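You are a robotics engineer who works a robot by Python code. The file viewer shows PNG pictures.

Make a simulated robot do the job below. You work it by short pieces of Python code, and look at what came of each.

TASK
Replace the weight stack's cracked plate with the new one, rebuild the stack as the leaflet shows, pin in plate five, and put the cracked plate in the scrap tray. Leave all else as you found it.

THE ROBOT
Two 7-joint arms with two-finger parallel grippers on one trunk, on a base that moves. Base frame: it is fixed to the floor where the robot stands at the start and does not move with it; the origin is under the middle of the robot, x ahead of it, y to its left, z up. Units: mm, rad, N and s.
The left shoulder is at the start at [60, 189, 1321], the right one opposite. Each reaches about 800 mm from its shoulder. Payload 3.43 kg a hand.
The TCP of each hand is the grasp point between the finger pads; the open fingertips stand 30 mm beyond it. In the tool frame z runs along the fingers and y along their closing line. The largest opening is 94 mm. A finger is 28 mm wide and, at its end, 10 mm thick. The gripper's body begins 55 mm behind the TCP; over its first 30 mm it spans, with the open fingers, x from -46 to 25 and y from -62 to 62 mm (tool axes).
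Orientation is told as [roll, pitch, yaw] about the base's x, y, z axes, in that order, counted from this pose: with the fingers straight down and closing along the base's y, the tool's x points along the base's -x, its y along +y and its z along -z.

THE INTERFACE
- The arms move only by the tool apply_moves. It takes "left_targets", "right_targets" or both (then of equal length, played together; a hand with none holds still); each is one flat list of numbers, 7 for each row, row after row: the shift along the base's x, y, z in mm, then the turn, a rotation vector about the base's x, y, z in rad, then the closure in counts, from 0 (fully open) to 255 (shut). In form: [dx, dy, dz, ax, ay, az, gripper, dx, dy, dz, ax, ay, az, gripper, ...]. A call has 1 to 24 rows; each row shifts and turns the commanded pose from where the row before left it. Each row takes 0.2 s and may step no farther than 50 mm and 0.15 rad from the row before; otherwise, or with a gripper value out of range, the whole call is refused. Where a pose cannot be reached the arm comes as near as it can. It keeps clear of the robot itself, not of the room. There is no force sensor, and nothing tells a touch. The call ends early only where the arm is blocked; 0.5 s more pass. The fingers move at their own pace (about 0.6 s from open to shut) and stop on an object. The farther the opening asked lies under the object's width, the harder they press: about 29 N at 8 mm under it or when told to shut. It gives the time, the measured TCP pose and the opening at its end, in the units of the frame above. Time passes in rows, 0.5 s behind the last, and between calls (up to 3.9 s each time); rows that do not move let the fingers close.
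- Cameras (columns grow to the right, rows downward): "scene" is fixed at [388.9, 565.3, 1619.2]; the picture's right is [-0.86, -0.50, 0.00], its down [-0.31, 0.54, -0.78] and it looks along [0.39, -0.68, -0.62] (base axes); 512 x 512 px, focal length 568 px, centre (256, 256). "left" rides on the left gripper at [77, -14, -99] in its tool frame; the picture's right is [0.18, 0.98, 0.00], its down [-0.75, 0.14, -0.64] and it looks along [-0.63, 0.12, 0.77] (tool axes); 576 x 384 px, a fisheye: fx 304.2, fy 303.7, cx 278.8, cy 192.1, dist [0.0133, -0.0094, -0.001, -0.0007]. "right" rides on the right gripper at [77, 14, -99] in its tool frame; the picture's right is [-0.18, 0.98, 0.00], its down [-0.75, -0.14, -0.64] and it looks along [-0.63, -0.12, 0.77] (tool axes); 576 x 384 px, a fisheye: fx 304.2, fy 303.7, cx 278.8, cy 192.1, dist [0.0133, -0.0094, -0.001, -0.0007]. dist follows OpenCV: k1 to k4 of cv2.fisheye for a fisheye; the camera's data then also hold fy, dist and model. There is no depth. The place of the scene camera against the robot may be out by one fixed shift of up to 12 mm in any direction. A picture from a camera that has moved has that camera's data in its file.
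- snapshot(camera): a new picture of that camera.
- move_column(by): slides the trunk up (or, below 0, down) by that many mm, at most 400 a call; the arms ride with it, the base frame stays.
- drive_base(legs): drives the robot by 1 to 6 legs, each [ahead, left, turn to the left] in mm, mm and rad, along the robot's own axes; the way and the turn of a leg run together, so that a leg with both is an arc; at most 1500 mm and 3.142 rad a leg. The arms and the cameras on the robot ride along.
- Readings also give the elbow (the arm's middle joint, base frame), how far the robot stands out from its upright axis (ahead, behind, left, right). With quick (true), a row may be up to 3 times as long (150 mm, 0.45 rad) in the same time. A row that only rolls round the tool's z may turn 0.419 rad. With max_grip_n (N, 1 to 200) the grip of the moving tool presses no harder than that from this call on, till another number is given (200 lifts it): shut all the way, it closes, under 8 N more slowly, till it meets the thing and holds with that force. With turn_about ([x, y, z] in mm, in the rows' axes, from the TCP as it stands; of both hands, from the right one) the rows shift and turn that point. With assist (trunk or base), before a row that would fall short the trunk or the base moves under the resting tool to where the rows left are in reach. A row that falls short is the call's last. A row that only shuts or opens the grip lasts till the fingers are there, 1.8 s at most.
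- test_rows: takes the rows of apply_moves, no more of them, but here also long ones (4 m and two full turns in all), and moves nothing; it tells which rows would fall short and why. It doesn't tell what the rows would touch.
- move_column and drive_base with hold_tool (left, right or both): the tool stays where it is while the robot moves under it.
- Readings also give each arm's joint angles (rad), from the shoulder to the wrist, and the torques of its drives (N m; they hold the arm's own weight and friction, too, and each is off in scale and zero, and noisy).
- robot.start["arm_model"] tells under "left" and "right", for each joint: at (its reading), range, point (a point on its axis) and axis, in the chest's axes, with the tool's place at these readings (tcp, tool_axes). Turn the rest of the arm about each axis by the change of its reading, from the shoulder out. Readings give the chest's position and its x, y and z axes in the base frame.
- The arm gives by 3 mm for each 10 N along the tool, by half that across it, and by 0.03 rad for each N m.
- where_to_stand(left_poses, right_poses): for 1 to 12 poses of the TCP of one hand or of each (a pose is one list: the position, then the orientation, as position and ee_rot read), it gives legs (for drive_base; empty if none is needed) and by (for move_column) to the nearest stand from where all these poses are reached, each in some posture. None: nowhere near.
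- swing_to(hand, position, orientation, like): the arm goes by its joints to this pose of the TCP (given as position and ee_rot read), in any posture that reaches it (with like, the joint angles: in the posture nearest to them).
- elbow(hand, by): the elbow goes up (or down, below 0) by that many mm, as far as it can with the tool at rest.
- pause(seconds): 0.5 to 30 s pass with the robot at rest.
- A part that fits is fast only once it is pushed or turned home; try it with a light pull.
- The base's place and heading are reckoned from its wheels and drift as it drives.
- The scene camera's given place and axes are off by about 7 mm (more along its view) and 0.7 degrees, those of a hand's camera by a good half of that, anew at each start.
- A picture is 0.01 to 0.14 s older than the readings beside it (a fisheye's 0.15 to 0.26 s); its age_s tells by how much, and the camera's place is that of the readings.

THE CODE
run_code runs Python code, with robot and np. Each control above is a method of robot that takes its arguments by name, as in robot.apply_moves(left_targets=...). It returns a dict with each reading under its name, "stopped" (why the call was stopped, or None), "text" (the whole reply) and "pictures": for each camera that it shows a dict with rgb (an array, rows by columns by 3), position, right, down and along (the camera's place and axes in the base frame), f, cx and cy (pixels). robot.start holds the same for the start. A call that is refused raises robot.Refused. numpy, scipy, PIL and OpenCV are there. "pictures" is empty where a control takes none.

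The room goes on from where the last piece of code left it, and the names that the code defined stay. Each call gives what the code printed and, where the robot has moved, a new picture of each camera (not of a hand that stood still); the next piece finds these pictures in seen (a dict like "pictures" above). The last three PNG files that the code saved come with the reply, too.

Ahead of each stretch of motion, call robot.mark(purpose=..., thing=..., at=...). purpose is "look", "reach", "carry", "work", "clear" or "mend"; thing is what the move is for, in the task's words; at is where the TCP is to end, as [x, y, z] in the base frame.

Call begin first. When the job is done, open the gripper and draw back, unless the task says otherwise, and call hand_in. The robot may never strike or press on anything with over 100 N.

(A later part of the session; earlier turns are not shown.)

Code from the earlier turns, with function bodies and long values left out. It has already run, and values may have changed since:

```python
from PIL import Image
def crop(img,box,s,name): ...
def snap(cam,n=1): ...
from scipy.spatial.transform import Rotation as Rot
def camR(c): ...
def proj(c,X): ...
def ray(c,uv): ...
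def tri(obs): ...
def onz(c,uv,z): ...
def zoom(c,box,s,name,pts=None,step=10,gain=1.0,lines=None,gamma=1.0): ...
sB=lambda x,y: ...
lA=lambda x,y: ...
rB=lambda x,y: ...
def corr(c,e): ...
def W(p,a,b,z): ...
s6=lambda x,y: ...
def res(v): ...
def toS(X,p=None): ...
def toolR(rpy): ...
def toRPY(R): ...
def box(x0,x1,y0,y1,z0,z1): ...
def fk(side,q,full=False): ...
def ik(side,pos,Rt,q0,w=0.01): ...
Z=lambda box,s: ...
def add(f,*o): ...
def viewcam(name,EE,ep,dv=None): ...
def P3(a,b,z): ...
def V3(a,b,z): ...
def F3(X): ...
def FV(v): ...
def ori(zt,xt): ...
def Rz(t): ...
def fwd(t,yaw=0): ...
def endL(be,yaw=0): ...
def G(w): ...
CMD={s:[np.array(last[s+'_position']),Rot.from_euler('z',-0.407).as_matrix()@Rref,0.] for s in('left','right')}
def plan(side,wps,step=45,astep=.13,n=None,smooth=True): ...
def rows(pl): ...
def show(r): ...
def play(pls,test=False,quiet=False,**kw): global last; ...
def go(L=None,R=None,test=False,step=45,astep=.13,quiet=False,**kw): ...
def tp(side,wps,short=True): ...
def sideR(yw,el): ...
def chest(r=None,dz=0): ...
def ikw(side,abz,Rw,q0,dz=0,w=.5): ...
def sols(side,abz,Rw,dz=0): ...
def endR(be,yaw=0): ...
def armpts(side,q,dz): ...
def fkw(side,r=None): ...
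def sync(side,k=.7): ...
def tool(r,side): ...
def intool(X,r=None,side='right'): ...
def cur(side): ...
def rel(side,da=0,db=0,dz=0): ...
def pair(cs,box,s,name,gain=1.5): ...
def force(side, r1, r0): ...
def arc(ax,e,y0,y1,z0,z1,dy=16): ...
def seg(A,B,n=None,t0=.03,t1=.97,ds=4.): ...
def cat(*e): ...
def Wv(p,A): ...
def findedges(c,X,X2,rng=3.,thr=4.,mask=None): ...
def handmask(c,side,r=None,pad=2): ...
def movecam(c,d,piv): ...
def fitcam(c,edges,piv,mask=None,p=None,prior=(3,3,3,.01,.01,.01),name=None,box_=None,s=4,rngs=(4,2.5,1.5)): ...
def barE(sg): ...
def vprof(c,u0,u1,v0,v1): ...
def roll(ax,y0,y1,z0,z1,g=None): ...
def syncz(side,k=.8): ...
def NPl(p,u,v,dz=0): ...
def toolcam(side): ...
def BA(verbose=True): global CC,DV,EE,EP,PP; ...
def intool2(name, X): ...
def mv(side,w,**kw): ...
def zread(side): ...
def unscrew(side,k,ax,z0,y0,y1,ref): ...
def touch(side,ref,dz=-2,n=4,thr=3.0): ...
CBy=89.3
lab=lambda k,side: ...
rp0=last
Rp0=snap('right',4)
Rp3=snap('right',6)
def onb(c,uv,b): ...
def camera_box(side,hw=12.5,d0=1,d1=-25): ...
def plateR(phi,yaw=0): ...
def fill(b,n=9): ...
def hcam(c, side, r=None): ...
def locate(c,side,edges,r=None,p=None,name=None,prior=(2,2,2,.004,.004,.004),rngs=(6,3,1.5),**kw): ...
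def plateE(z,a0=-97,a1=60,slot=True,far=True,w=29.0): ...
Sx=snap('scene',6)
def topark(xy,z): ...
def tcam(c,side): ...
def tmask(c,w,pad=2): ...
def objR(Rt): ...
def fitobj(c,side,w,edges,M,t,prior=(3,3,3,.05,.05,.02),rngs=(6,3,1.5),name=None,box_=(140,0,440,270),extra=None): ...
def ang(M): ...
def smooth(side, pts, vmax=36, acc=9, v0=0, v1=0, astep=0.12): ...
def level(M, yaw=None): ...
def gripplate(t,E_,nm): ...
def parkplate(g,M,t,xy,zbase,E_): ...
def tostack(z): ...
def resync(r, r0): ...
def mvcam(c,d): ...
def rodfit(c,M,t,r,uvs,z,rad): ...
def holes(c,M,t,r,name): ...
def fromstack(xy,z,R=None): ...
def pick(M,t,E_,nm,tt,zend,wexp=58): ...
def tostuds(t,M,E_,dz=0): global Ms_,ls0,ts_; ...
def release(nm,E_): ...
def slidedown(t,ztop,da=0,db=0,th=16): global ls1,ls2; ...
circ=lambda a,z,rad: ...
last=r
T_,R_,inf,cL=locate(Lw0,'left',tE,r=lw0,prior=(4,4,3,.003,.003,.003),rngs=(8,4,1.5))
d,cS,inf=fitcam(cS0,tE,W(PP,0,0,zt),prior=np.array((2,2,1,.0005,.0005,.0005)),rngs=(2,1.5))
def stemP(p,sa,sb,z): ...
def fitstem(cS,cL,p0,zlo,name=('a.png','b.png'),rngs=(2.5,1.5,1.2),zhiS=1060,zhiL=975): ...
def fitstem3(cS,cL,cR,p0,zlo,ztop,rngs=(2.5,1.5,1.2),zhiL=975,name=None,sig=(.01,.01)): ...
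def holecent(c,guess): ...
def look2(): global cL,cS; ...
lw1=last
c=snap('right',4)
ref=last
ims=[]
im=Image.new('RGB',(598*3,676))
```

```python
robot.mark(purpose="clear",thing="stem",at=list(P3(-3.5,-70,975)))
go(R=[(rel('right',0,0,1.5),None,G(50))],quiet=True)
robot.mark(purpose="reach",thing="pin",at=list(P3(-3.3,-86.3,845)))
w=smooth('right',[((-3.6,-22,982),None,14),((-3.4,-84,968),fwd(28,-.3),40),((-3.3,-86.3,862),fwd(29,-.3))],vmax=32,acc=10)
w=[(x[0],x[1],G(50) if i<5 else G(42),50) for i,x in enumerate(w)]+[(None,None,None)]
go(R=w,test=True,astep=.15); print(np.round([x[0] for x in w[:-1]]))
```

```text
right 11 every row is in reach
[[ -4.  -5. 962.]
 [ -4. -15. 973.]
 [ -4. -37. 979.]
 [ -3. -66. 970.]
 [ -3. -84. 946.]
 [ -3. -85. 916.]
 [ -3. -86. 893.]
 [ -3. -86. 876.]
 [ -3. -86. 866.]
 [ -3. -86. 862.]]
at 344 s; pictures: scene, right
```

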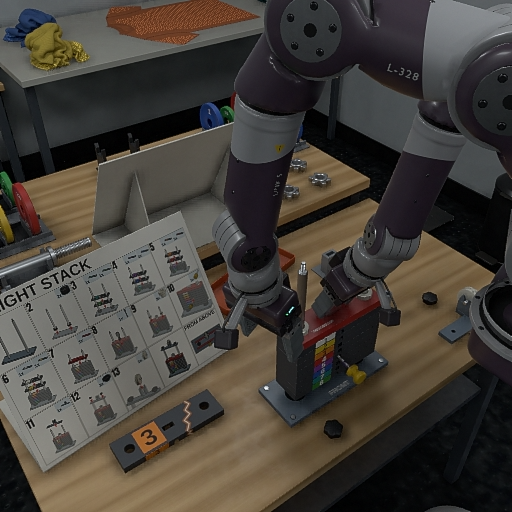

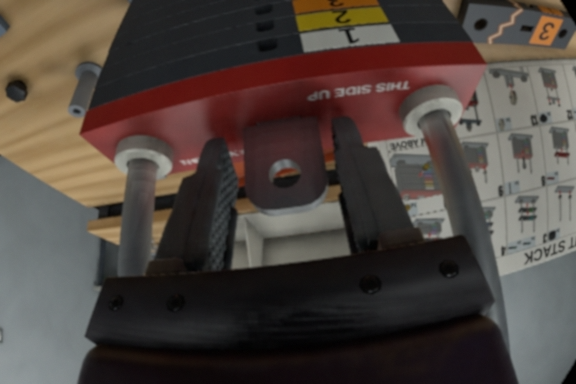

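```python
go(R=w,astep=.15)
Rq0=snap('right',6); rq0=last
ims=[]
for n in ['Rp3','Rq0']:
    zoom(globals()[n],(190,20,400,250),3.8,'c.png',step=10,gain=1.8); ims.append(Image.open('c.png').copy())
im=Image.new('RGB',(798*2,874))
for i,x in enumerate(ims): im.paste(x,(798*i,0))
im.save('c.png')
L_=snap('left',6); zoom(L_,(170,90,290,200),8,'a.png',step=10,gain=1.6)
```

```text
left at [ 173.7  -45.  1018.1] err [ 1.7 -0.  -1.9] rot err deg [-0.14 -0.09  0.19] w 73.2 q [0.513, 0.557, 0.602, 1.808, 0.82, 0.349, -2.63] tq [-0.18, -11.4, -7.51, -1.8, 0.08, 0.22, 0.04] elbow [ 182. -130. 1477.]
right at [ -4.6 -88.2 861.4] err [-1.3 -1.9 -0.6] rot err deg [ 0.13 -0.35 -0.31] w 42.0 q [-1.122, 1.253, 0.408, 1.457, 1.189, -0.496, -0.051] tq [0.4, -16.17, -7.04, -1.55, -0.02, -0.45, 0.04] elbow [ -39. -207. 1310.]
t 345.8 stopped None chest [-127.4 -397.5 1308.6]
at 346 s; pictures: scene, right, c.png, a.png
```

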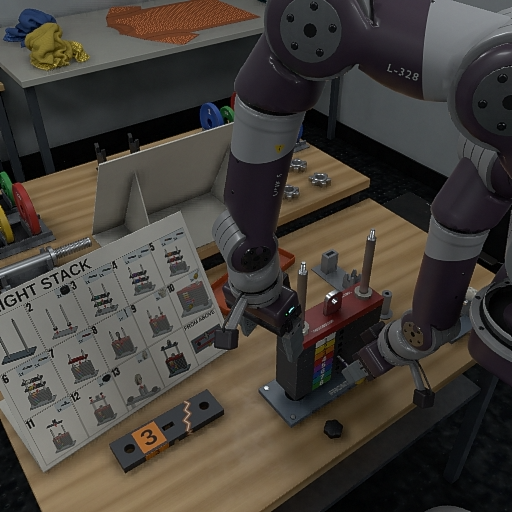

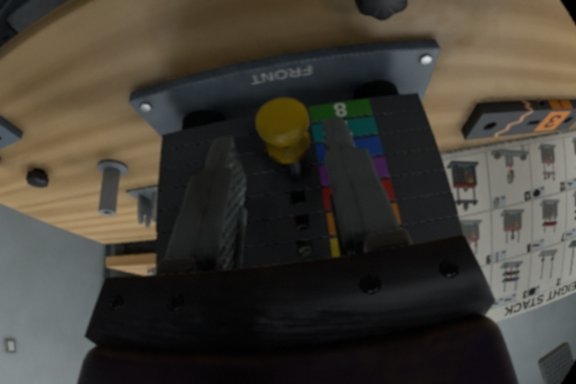

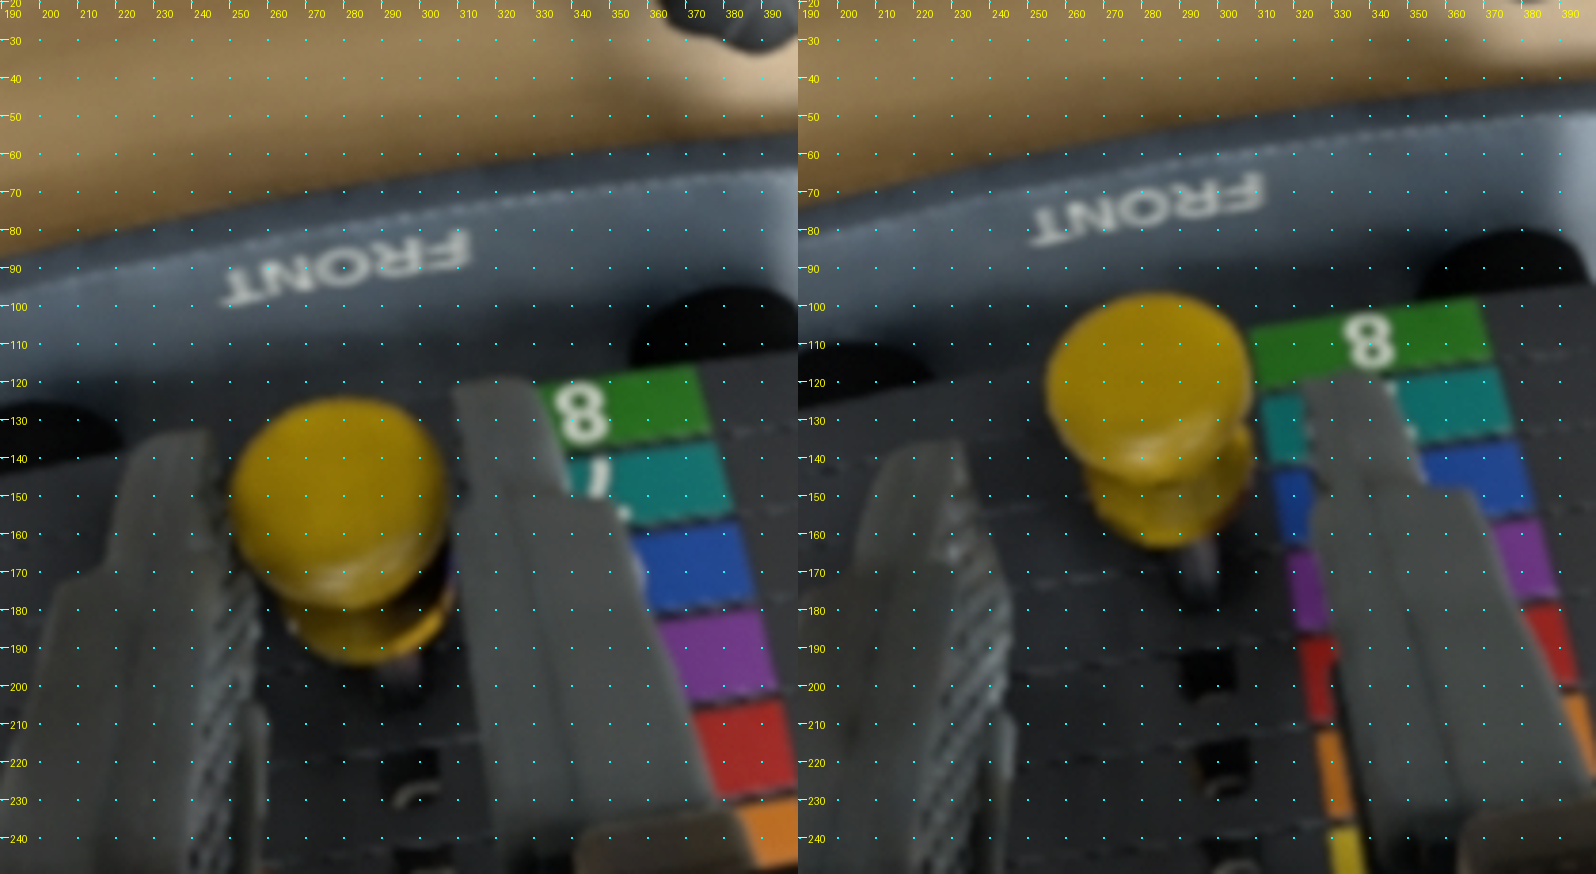

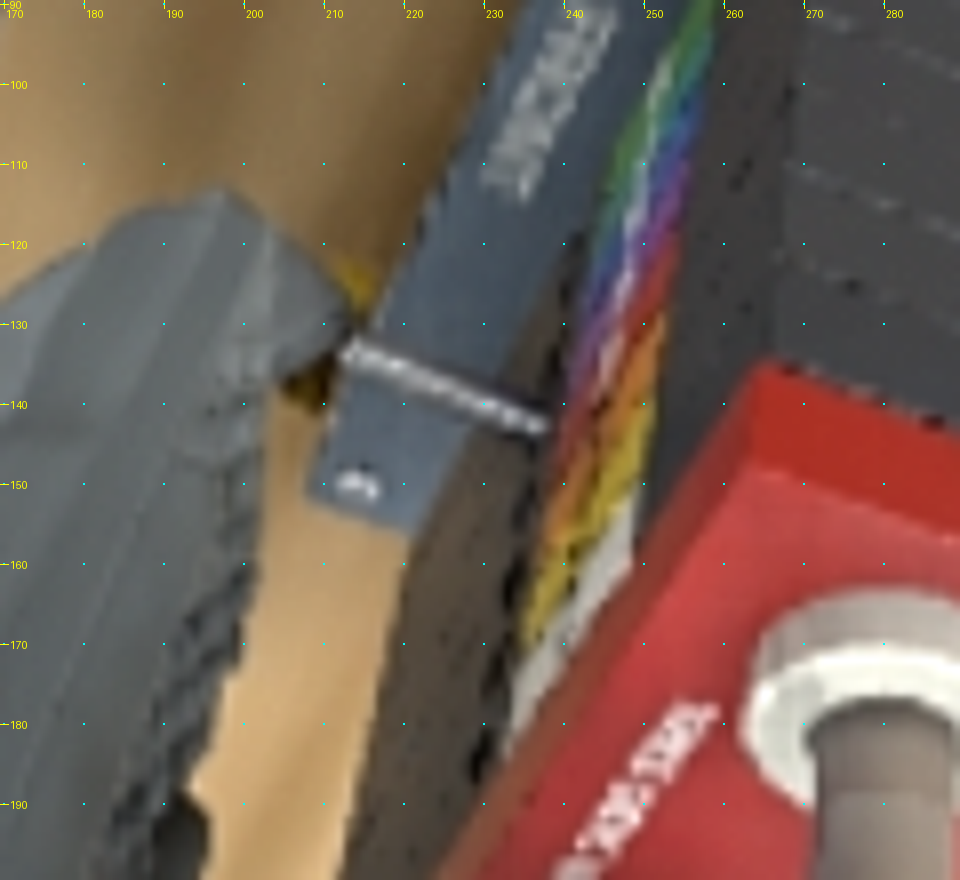

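```python
def head(c,uv,wpx):
    ct=tcam(c,'right'); d=ray(ct,uv); d=d/np.linalg.norm(d)
    d1=ray(ct,(uv[0]-wpx/2,uv[1])); d2=ray(ct,(uv[0]+wpx/2,uv[1])); ang_=np.arccos(d1@d2/np.linalg.norm(d1)/np.linalg.norm(d2))
    return ct['position']+d*12.3/np.sin(ang_/2)
hA=head(Rp3,(279,151.8),56.5); hB=head(Rq0,(282,121.6),54.0); print(hA,hB,FV(CMD['right'][1]@(hB-hA)))
fE=cat(*[seg((a0,-29,z),(a1,-29,z)) for z in(776.9,792.8) for a0,a1 in((16,59),)],seg((15.5,-29,779),(15.5,-29,870)),seg((60,-29,779),(60,-29,870)),seg((16,-29,808.7),(59,-29,808.7)),seg((16,-29,824.6),(59,-29,824.6)),seg((16,-29,840.5),(59,-29,840.5)),seg((-110,-49.5,749.9),(110,-49.5,749.9)),seg((100,-29,779),(100,-29,900)),seg((-100,-29,779),(-100,-29,900)))
T_,R_,inf,c2=locate(Rq0,'right',fE,r=rq0,prior=(4,3,3,.004,.004,.004),rngs=(7,3,1.5),name='a.png'); print(F3(T_),F3(T_)-F3(rq0['right_position']),inf, F3(T_+R_@hB))
T0,R0_,inf,c2=locate(Rp0,'right',fE,r=rp0,prior=(4,3,3,.004,.004,.004),rngs=(7,3,1.5)); print('home',F3(T0),F3(T0)-F3(rp0['right_position']),inf,np.degrees(FV(Rot.from_matrix(R0_@fwd(25).T).as_rotvec())))
```

```text
[ 7.328  0.089 15.038] [15.205  3.058 27.861] [  2.972  -0.657 -15.033]
[ -2.486 -92.229 864.156] [ 2.107 -3.988  2.756] (144, 0.22) [  0.557 -92.098 832.415]
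home [ -2.387 -55.676 846.556] [-1.353 -2.07  -2.644] (140, 0.22) [-1.403  0.503  0.68 ]
at 346 s; pictures: a.png
```

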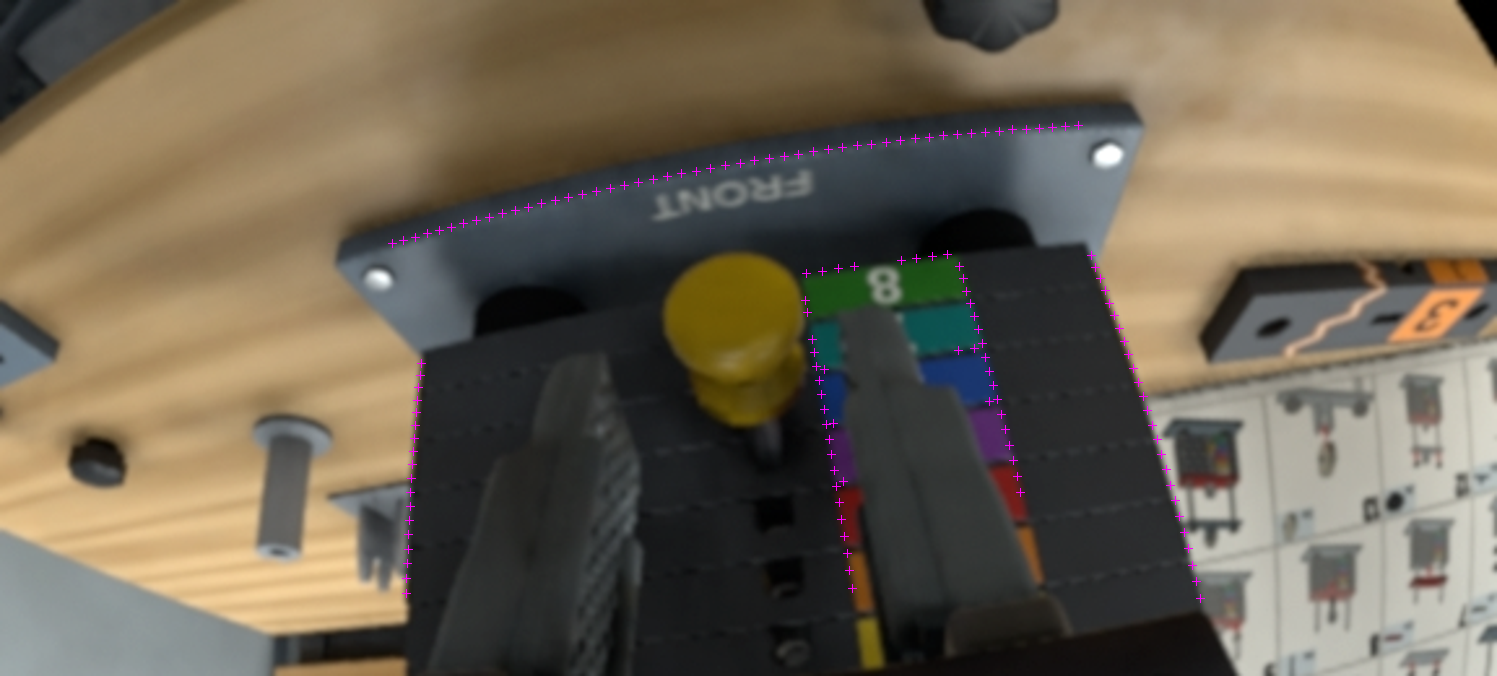

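```python
go(R=smooth('right',[((-0.7,-87,846.5),None)],vmax=10,acc=6)+[(None,None,255)],quiet=True); rq1=last; print(F3(last['right_position']),last['right_grip_width'])
c=snap('right',4)
robot.mark(purpose="work",thing="pin in plate five",at=list(P3(-1.5,-51,850)))
go(R=[((-1.0,-87,850.5),fwd(25.5,-.3),None,3),(None,None,None)],quiet=True); rq2=last; print(F3(last['right_position']),force('right',last,rq1))
c2=snap('right',4)
go(R=[((-1.0,-78,850.5),None,None,3),(None,None,None)],quiet=True); print(F3(last['right_position']),force('right',last,rq2))
c3=snap('right',4)
ims=[]
for n in [c,c2,c3]:
    zoom(n,(220,80,380,250),3.8,'c.png',step=10,gain=1.8); ims.append(Image.open('c.png').copy())
im=Image.new('RGB',(608*3,646))
for i,x in enumerate(ims): im.paste(x,(608*i,0))
im.save('c.png')
L_=snap('left',6); zoom(L_,(170,90,290,200),8,'a.png',step=10,gain=1.6)
```

```text
[ -2.237 -88.849 845.2  ] 24.0
[ -1.303 -89.701 850.4  ] [0.1 0.1 0.7]
[ -1.845 -79.833 848.9  ] [-2.2  0.1  0.5]
at 349 s; pictures: scene, right, c.png, a.png
```

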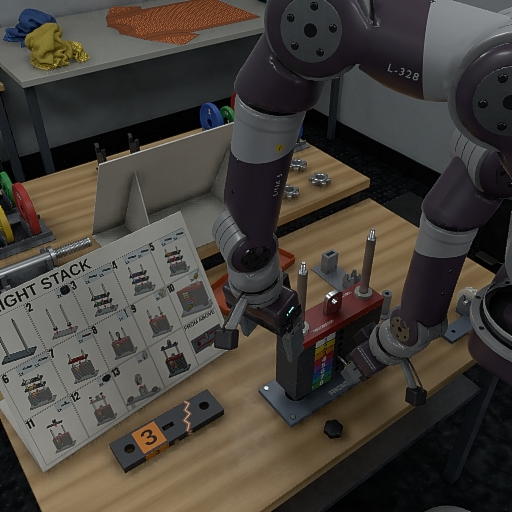

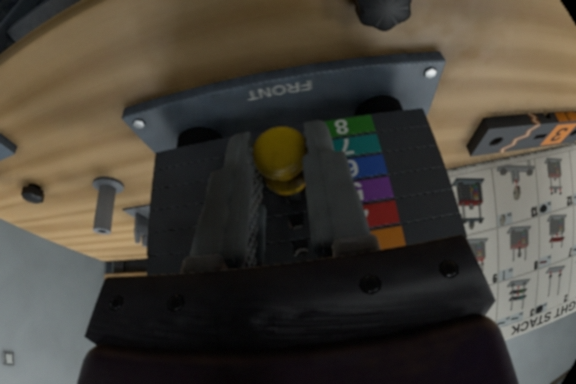

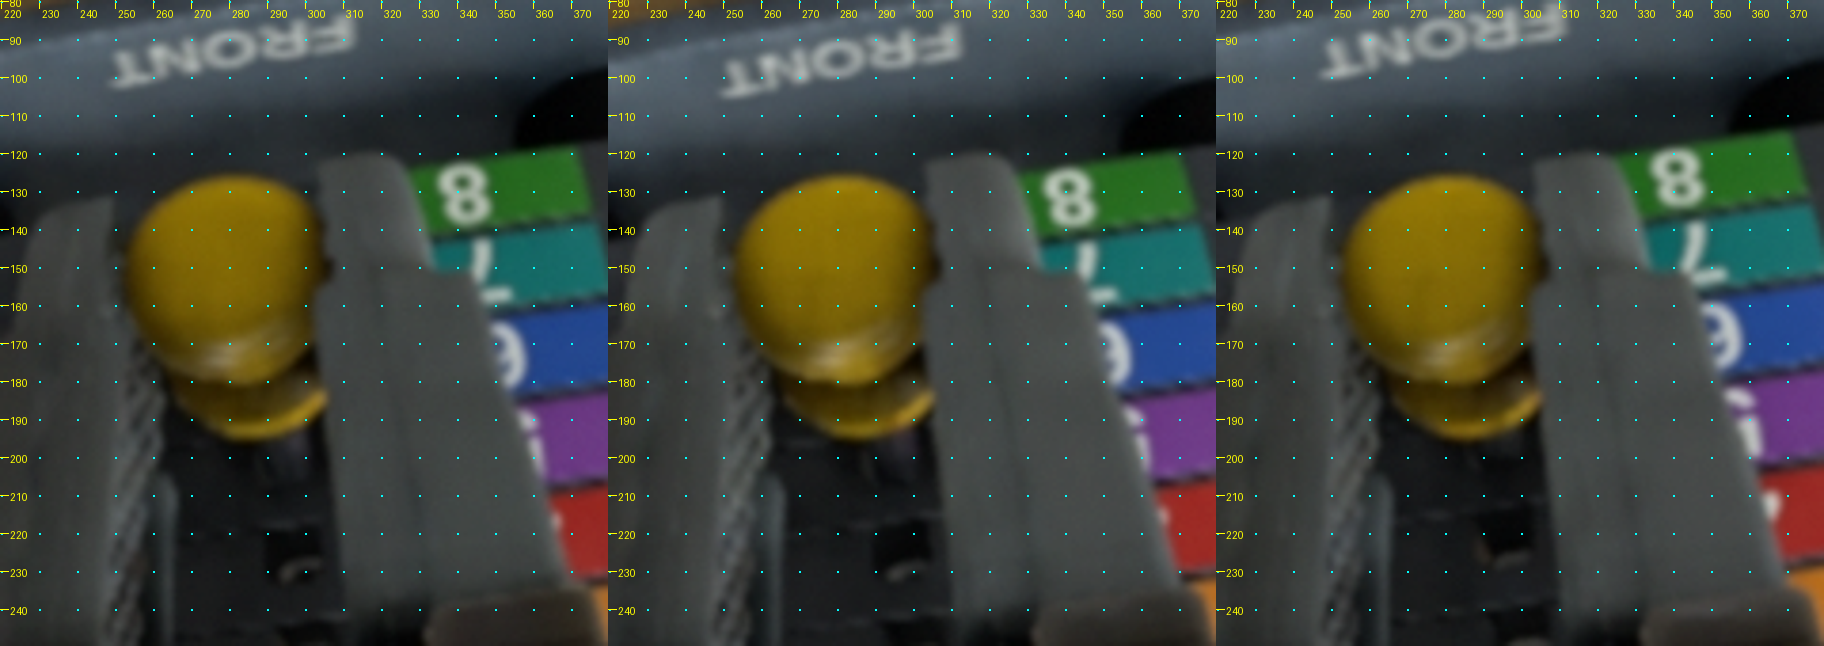

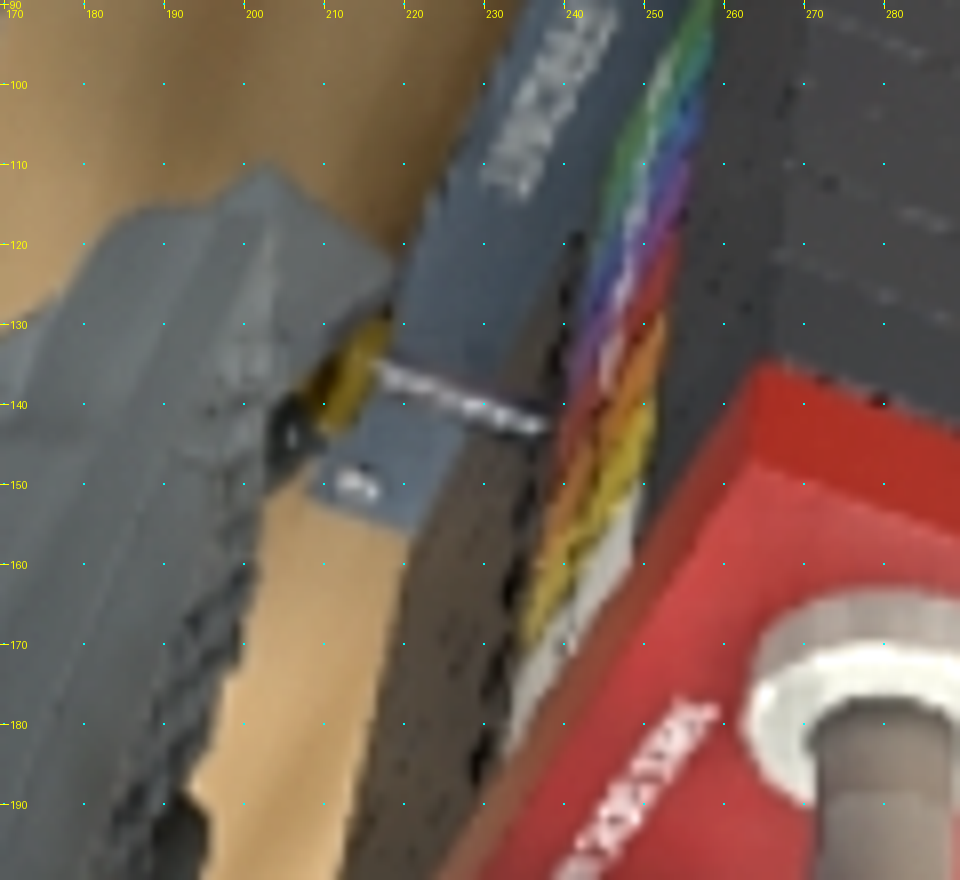

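```python
for b in(-66,-55,-51):
    go(R=[((-1.3,b,850.5),fwd(25,-.3),None,4)],quiet=True); F=force('right',last,rq2); print(b,F3(last['right_position']),F,last['right_grip_width'])
    if F[1]<-6: break
Rq3=snap('right',6); rq3=last
ims=[]
for n in [Rp0,Rq3]:
    zoom(n,(200,60,420,250),3.8,'c.png',step=10,gain=1.8); ims.append(Image.open('c.png').copy())
im=Image.new('RGB',(836*2,722))
for i,x in enumerate(ims): im.paste(x,(836*i,0))
im.save('c.png')
L_=snap('left',6); zoom(L_,(170,90,290,200),8,'a.png',step=10,gain=1.6)
```

```text
-66 [ -1.993 -67.841 849.6  ] [-1.2 -0.3 -0.3] 24.0
-55 [ -2.251 -58.318 848.8  ] [-0.6 -0.5 -0.2] 24.0
-51 [ -2.913 -52.662 849.7  ] [ 0.1 -3.7 -0.2] 24.0
at 352 s; pictures: scene, right, c.png, a.png
```

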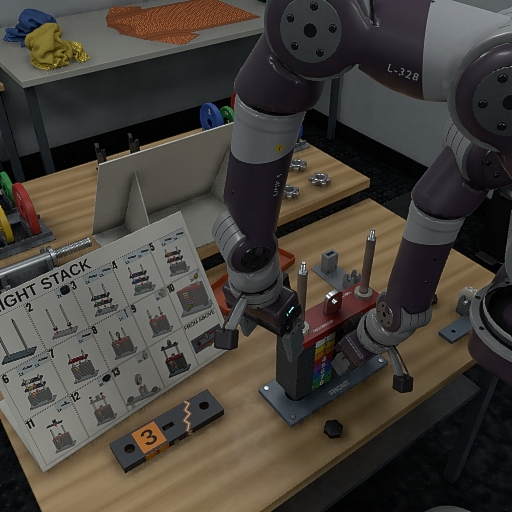

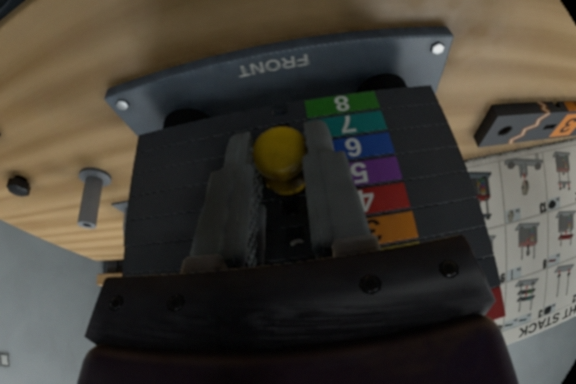

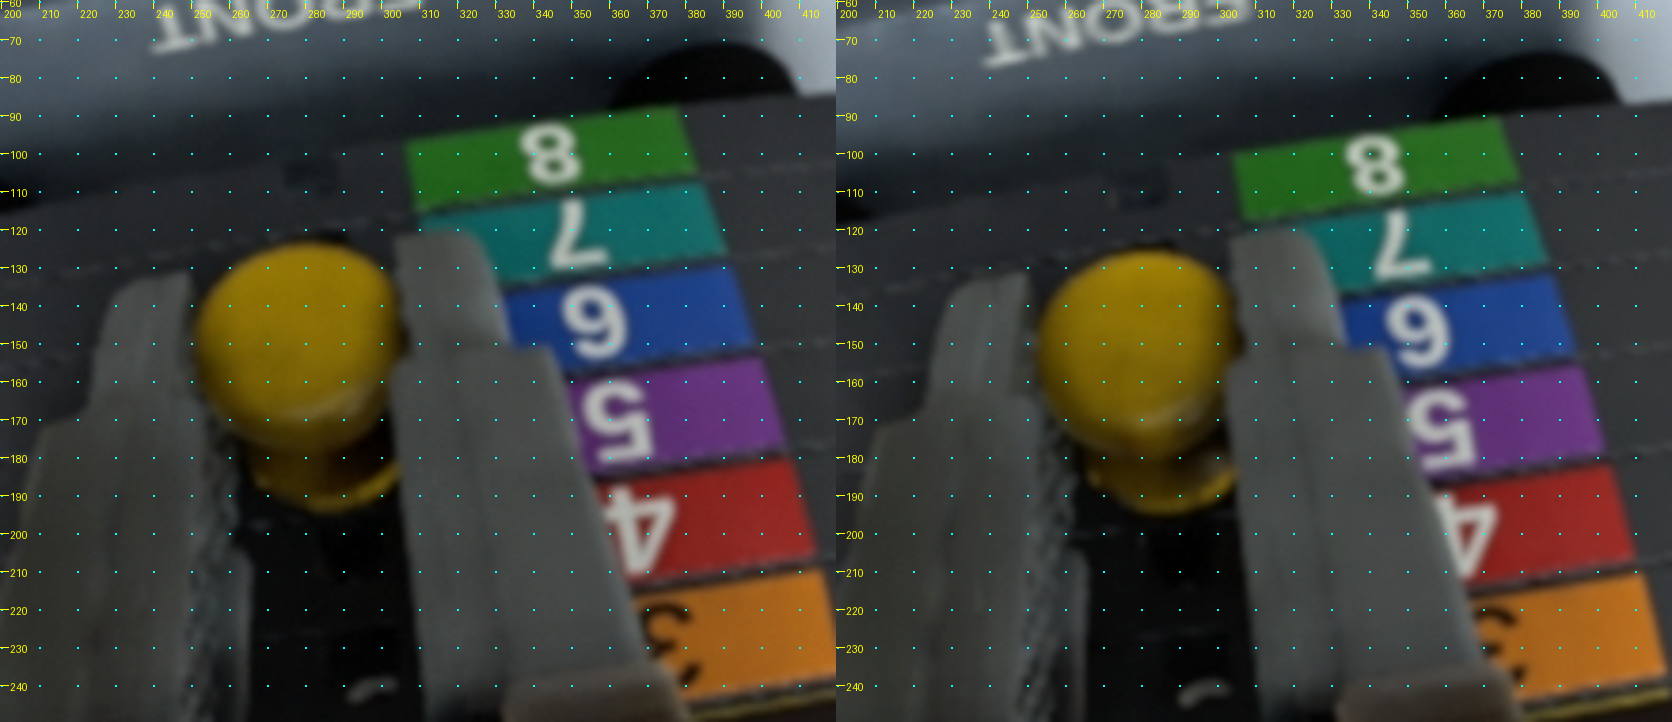

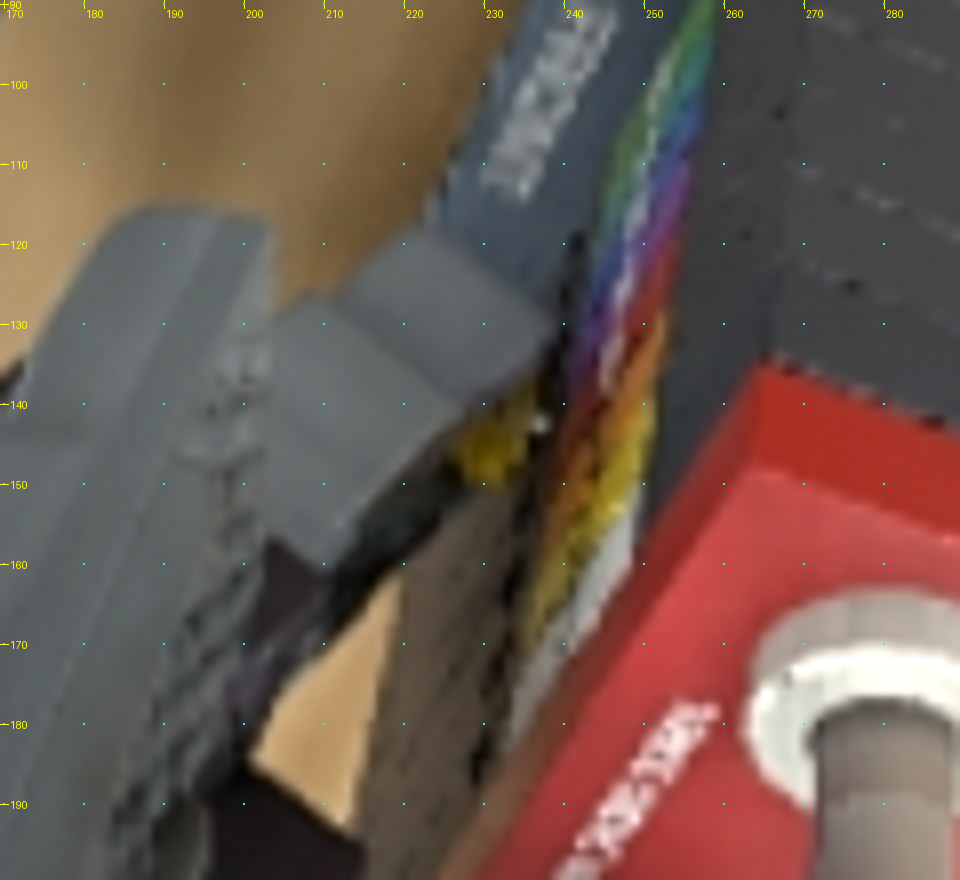

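```python
for b in(-48.5,-46.8):
    go(R=[((-1.6,b,850.5),None,None,2.5)],quiet=True); F=force('right',last,rq2); print(b,F3(last['right_position']),F,last['right_grip_width'])
    if F[1]<-9: break
Rq4=snap('right',6); rq4=last
ims=[]
for n in [Rp0,Rq4]:
    zoom(n,(200,60,420,250),3.8,'c.png',step=10,gain=1.8); ims.append(Image.open('c.png').copy())
im=Image.new('RGB',(836*2,722))
for i,x in enumerate(ims): im.paste(x,(836*i,0))
im.save('c.png')
L_=snap('left',8); zoom(L_,(205,115,265,170),16,'a.png',step=10,gain=2)
for n,r in((Rp0,rp0),(Rq3,rq3),(Rq4,rq4)):
    T0,R0_,inf,c2=locate(n,'right',fE,r=r,prior=(4,3,3,.01,.01,.01),rngs=(7,3,1.5)); print(F3(T0),inf,np.degrees(FV(Rot.from_matrix(R0_@fwd(25).T).as_rotvec())))
```

```text
-48.5 [ -2.873 -52.571 849.8  ] [-1.5 -8.8  1.5] 24.0
-46.8 [ -2.924 -52.439 849.8  ] [  0.  -13.5   1. ] 24.0
[ -2.407 -55.66  846.536] (140, 0.23) [-1.404  0.526  0.7  ]
[ -6.146 -52.41  847.369] (92, 0.18) [2.406 1.259 0.753]
[ -2.115 -57.852 846.923] (136, 0.23) [-1.88   1.146  0.737]
at 353 s; pictures: scene, c.png, a.png
```

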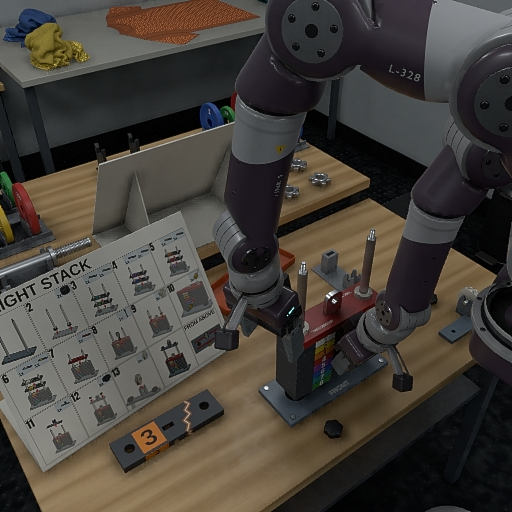

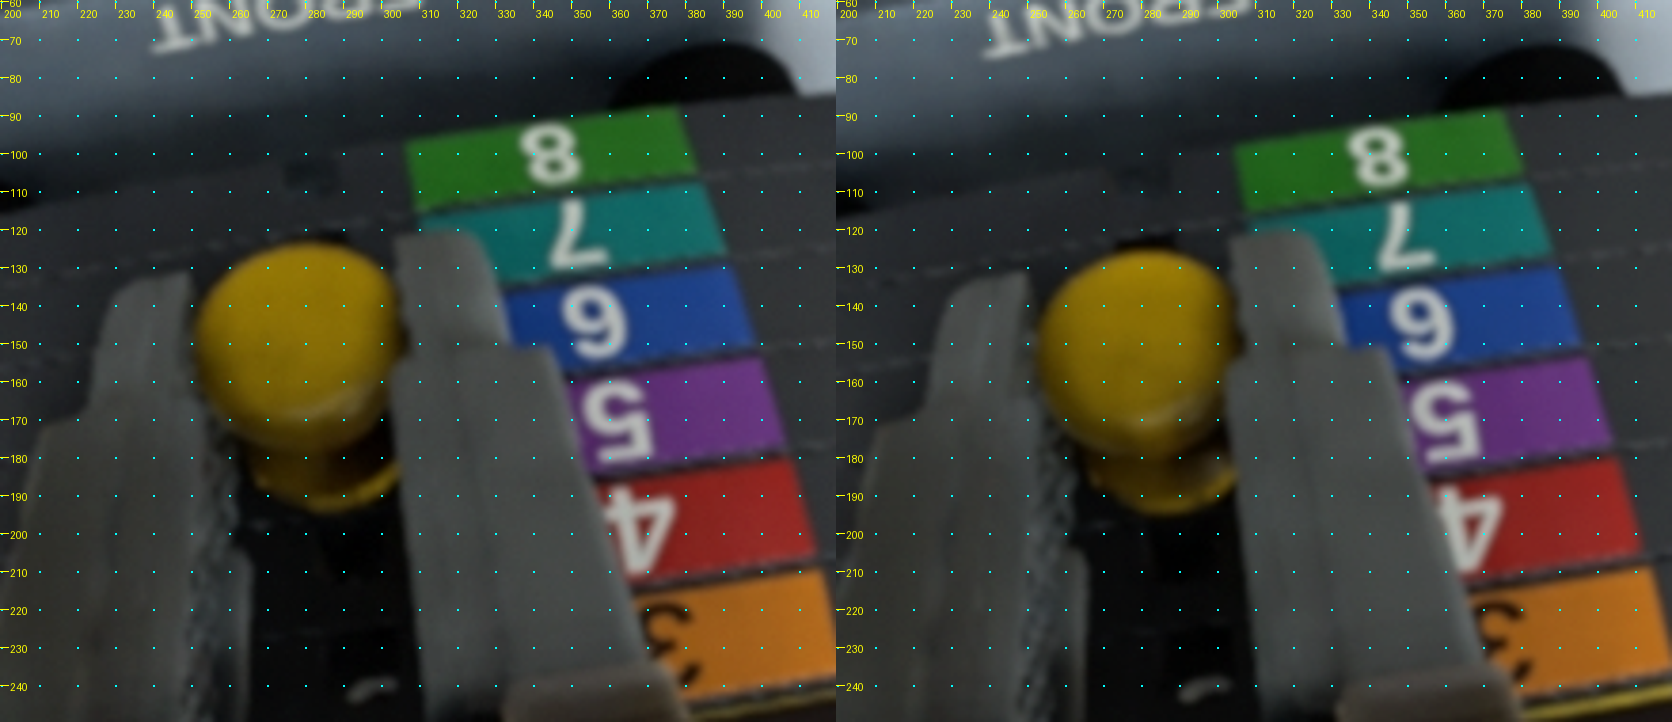

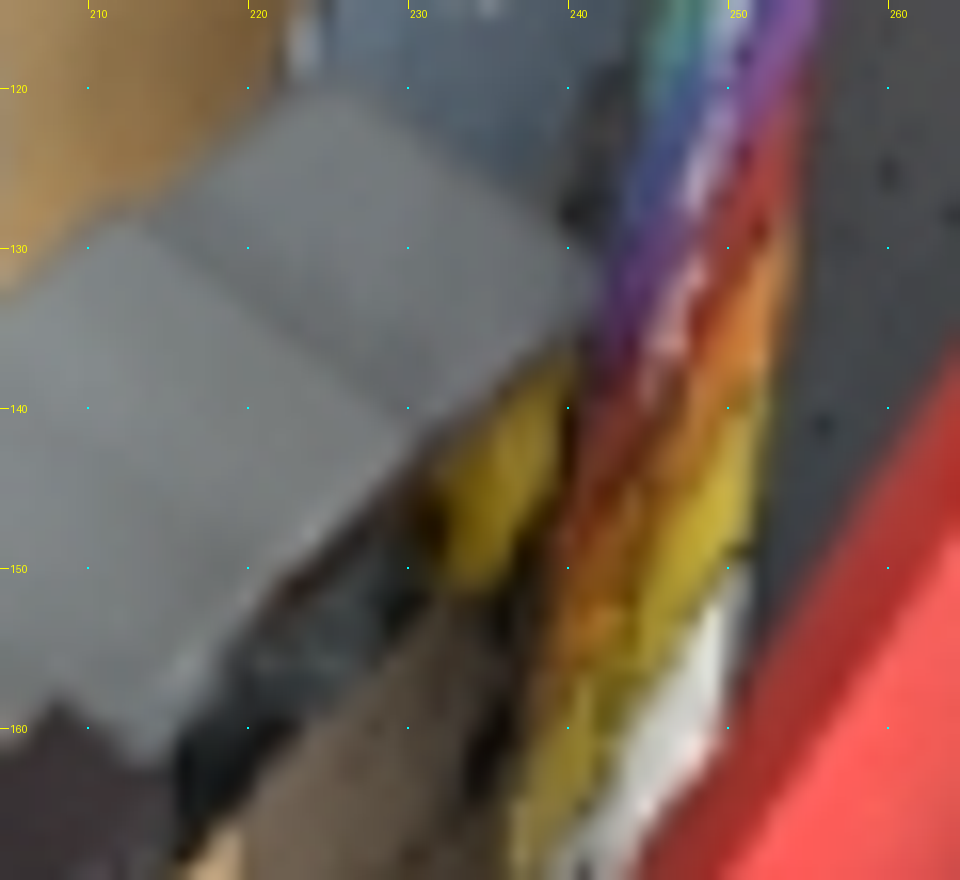

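```python
robot.mark(purpose="clear",thing="pin",at=list(P3(-2,-75,885)))
go(R=[((-1.6,-49.5,850.5),None,255),((-1.6,-50.5,850.5),None,G(42))],quiet=True); print(last['right_grip_width'])
ims=[]
for n in ['Rc0','Rc2','Rc3','Rc4']:
    zoom(globals()[n],(150,0,430,270),2.2,'a.png',step=0,gain=1.3); ims.append(Image.open('a.png').copy())
im=Image.new('RGB',(616*2,594*2))
for i,x in enumerate(ims): im.paste(x,(616*(i%2),594*(i//2)))
im.save('a.png')
zoom(Sx,(260,170,440,330),6,'b.png',step=0,gain=1.3)
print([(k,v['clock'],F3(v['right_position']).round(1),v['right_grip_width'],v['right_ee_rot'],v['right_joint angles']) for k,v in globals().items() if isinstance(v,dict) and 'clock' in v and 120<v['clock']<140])
Rcb=fwd(0,CBy)
w=smooth('right',[((-2,-72,884),fwd(25,-.3),15),((-70,-80,940),fwd(20,15),70),((-395,-72,935),Rcb,90),((-408,-71,835),Rcb)],vmax=46,acc=14,astep=.14)
go(R=w,test=True,astep=.15); print(np.round([x[0] for x in w]))
```

```text
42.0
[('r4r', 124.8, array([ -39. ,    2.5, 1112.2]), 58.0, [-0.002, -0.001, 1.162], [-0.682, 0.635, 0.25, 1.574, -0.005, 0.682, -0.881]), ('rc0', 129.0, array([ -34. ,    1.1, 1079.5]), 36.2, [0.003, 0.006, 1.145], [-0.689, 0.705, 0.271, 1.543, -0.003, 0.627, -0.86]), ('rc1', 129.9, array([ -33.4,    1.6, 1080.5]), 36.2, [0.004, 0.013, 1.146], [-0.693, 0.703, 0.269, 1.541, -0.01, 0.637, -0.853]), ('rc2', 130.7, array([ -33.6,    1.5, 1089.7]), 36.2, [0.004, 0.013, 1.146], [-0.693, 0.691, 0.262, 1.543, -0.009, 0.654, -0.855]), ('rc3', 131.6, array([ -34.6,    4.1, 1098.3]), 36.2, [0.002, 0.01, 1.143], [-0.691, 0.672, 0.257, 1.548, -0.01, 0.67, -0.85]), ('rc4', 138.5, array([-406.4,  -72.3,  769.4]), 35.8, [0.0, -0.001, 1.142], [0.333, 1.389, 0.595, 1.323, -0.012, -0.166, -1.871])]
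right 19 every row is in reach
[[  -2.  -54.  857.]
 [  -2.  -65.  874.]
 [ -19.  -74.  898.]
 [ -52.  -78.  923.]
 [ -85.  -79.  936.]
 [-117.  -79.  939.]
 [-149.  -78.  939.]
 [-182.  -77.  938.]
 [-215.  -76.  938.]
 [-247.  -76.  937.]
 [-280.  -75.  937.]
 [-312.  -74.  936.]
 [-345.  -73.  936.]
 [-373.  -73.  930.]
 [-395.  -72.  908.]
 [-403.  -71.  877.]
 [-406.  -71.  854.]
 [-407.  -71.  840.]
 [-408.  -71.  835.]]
at 354 s; pictures: scene, right, a.png, b.png
```

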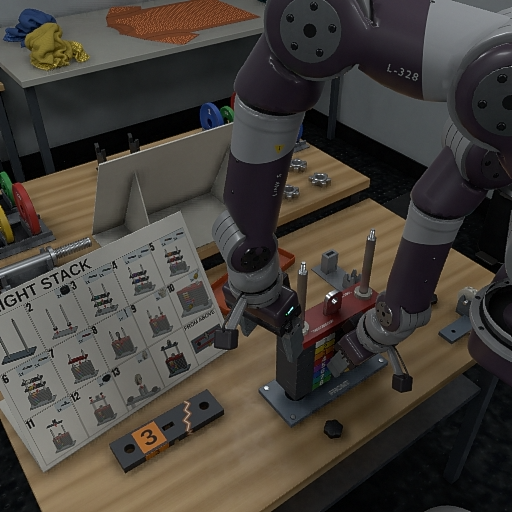

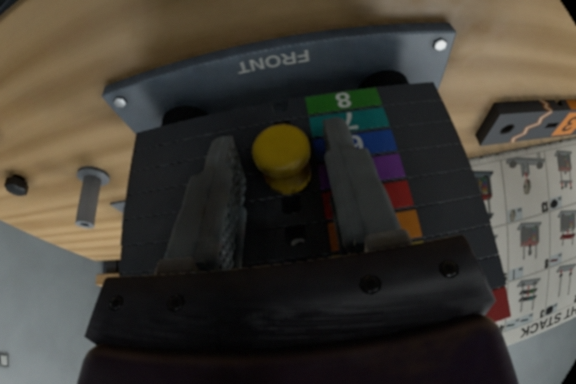

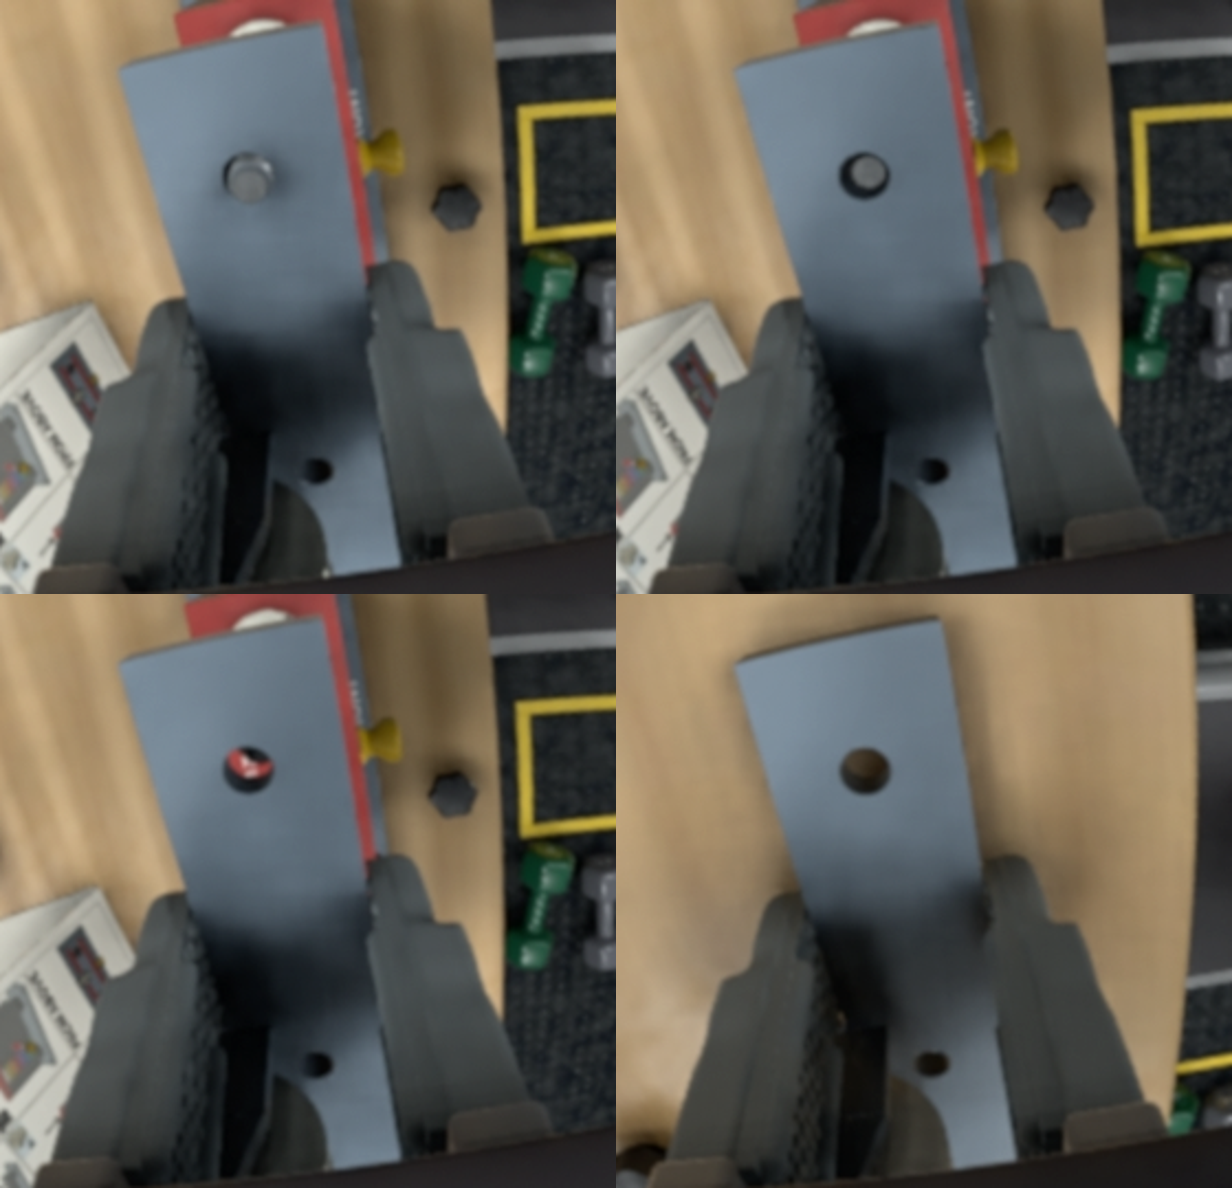

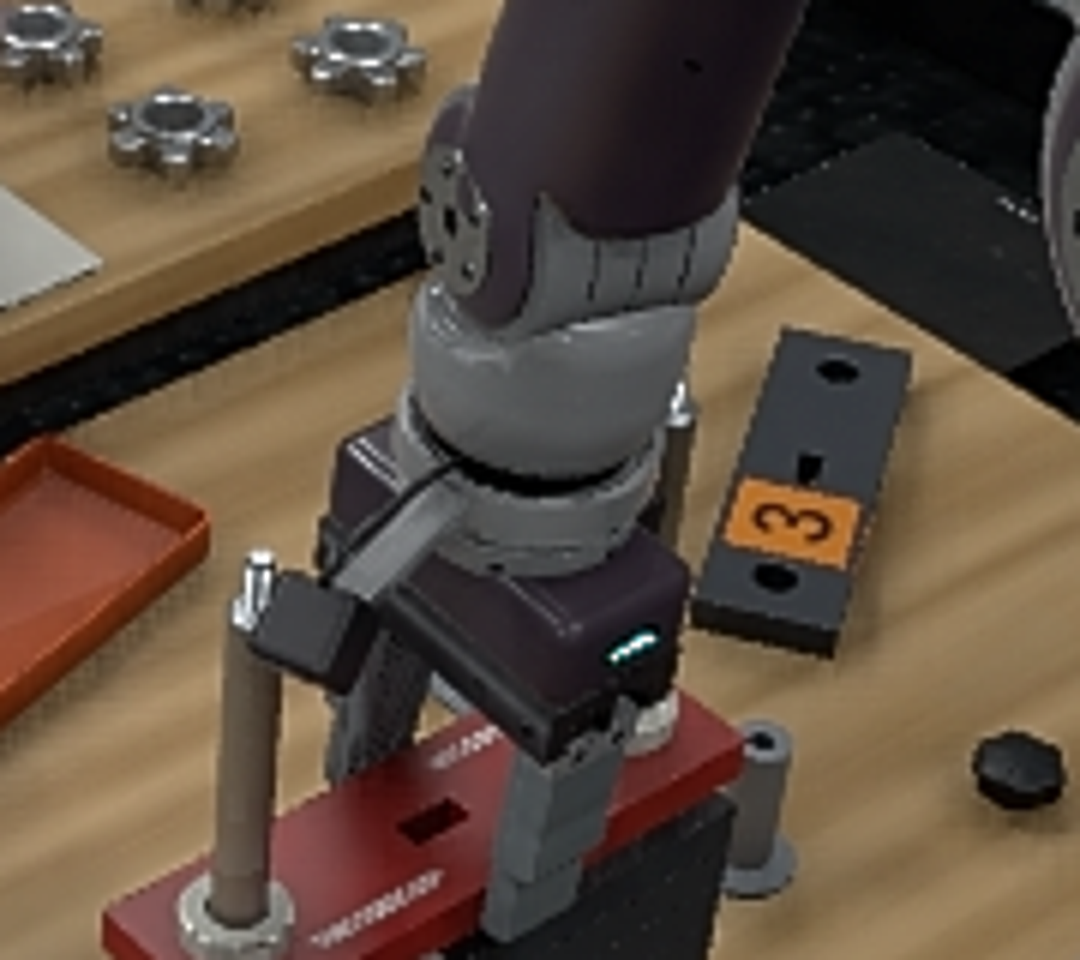

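```python
robot.mark(purpose="reach",thing="crossbar",at=list(P3(-408,-71,770)))
w=smooth('right',[((-2,-72,884),fwd(25,-.3),15),((-70,-80,940),fwd(20,15),70),((-410,-72,935),Rcb,80),((-412,-71,808),Rcb)],vmax=46,acc=14,astep=.15)
w=[(x[0],x[1],G(42) if i<3 else G(58),50) for i,x in enumerate(w)]+[(None,None,None)]
go(R=w,astep=.151)
Rx0=snap('right',6); rx0=last
zoom(Rx0,(150,0,430,270),4,'a.png',step=20,gain=1.3)
S=snap('scene',6); zoom(S,(260,240,410,420),6,'c.png',step=0,gain=1.4)
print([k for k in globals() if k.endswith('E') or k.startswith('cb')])
```

```text
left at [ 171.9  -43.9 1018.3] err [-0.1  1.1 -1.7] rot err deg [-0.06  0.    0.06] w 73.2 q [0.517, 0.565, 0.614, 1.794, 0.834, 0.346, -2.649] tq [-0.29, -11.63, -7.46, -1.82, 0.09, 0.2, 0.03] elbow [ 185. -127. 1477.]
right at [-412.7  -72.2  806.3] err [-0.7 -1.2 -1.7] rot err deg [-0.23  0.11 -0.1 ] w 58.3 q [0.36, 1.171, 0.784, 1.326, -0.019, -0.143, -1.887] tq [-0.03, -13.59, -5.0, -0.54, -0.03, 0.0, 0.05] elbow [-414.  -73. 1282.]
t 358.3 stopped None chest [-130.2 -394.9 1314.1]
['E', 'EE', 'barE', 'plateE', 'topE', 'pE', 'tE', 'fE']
at 358 s; pictures: scene, right, a.png, c.png
```

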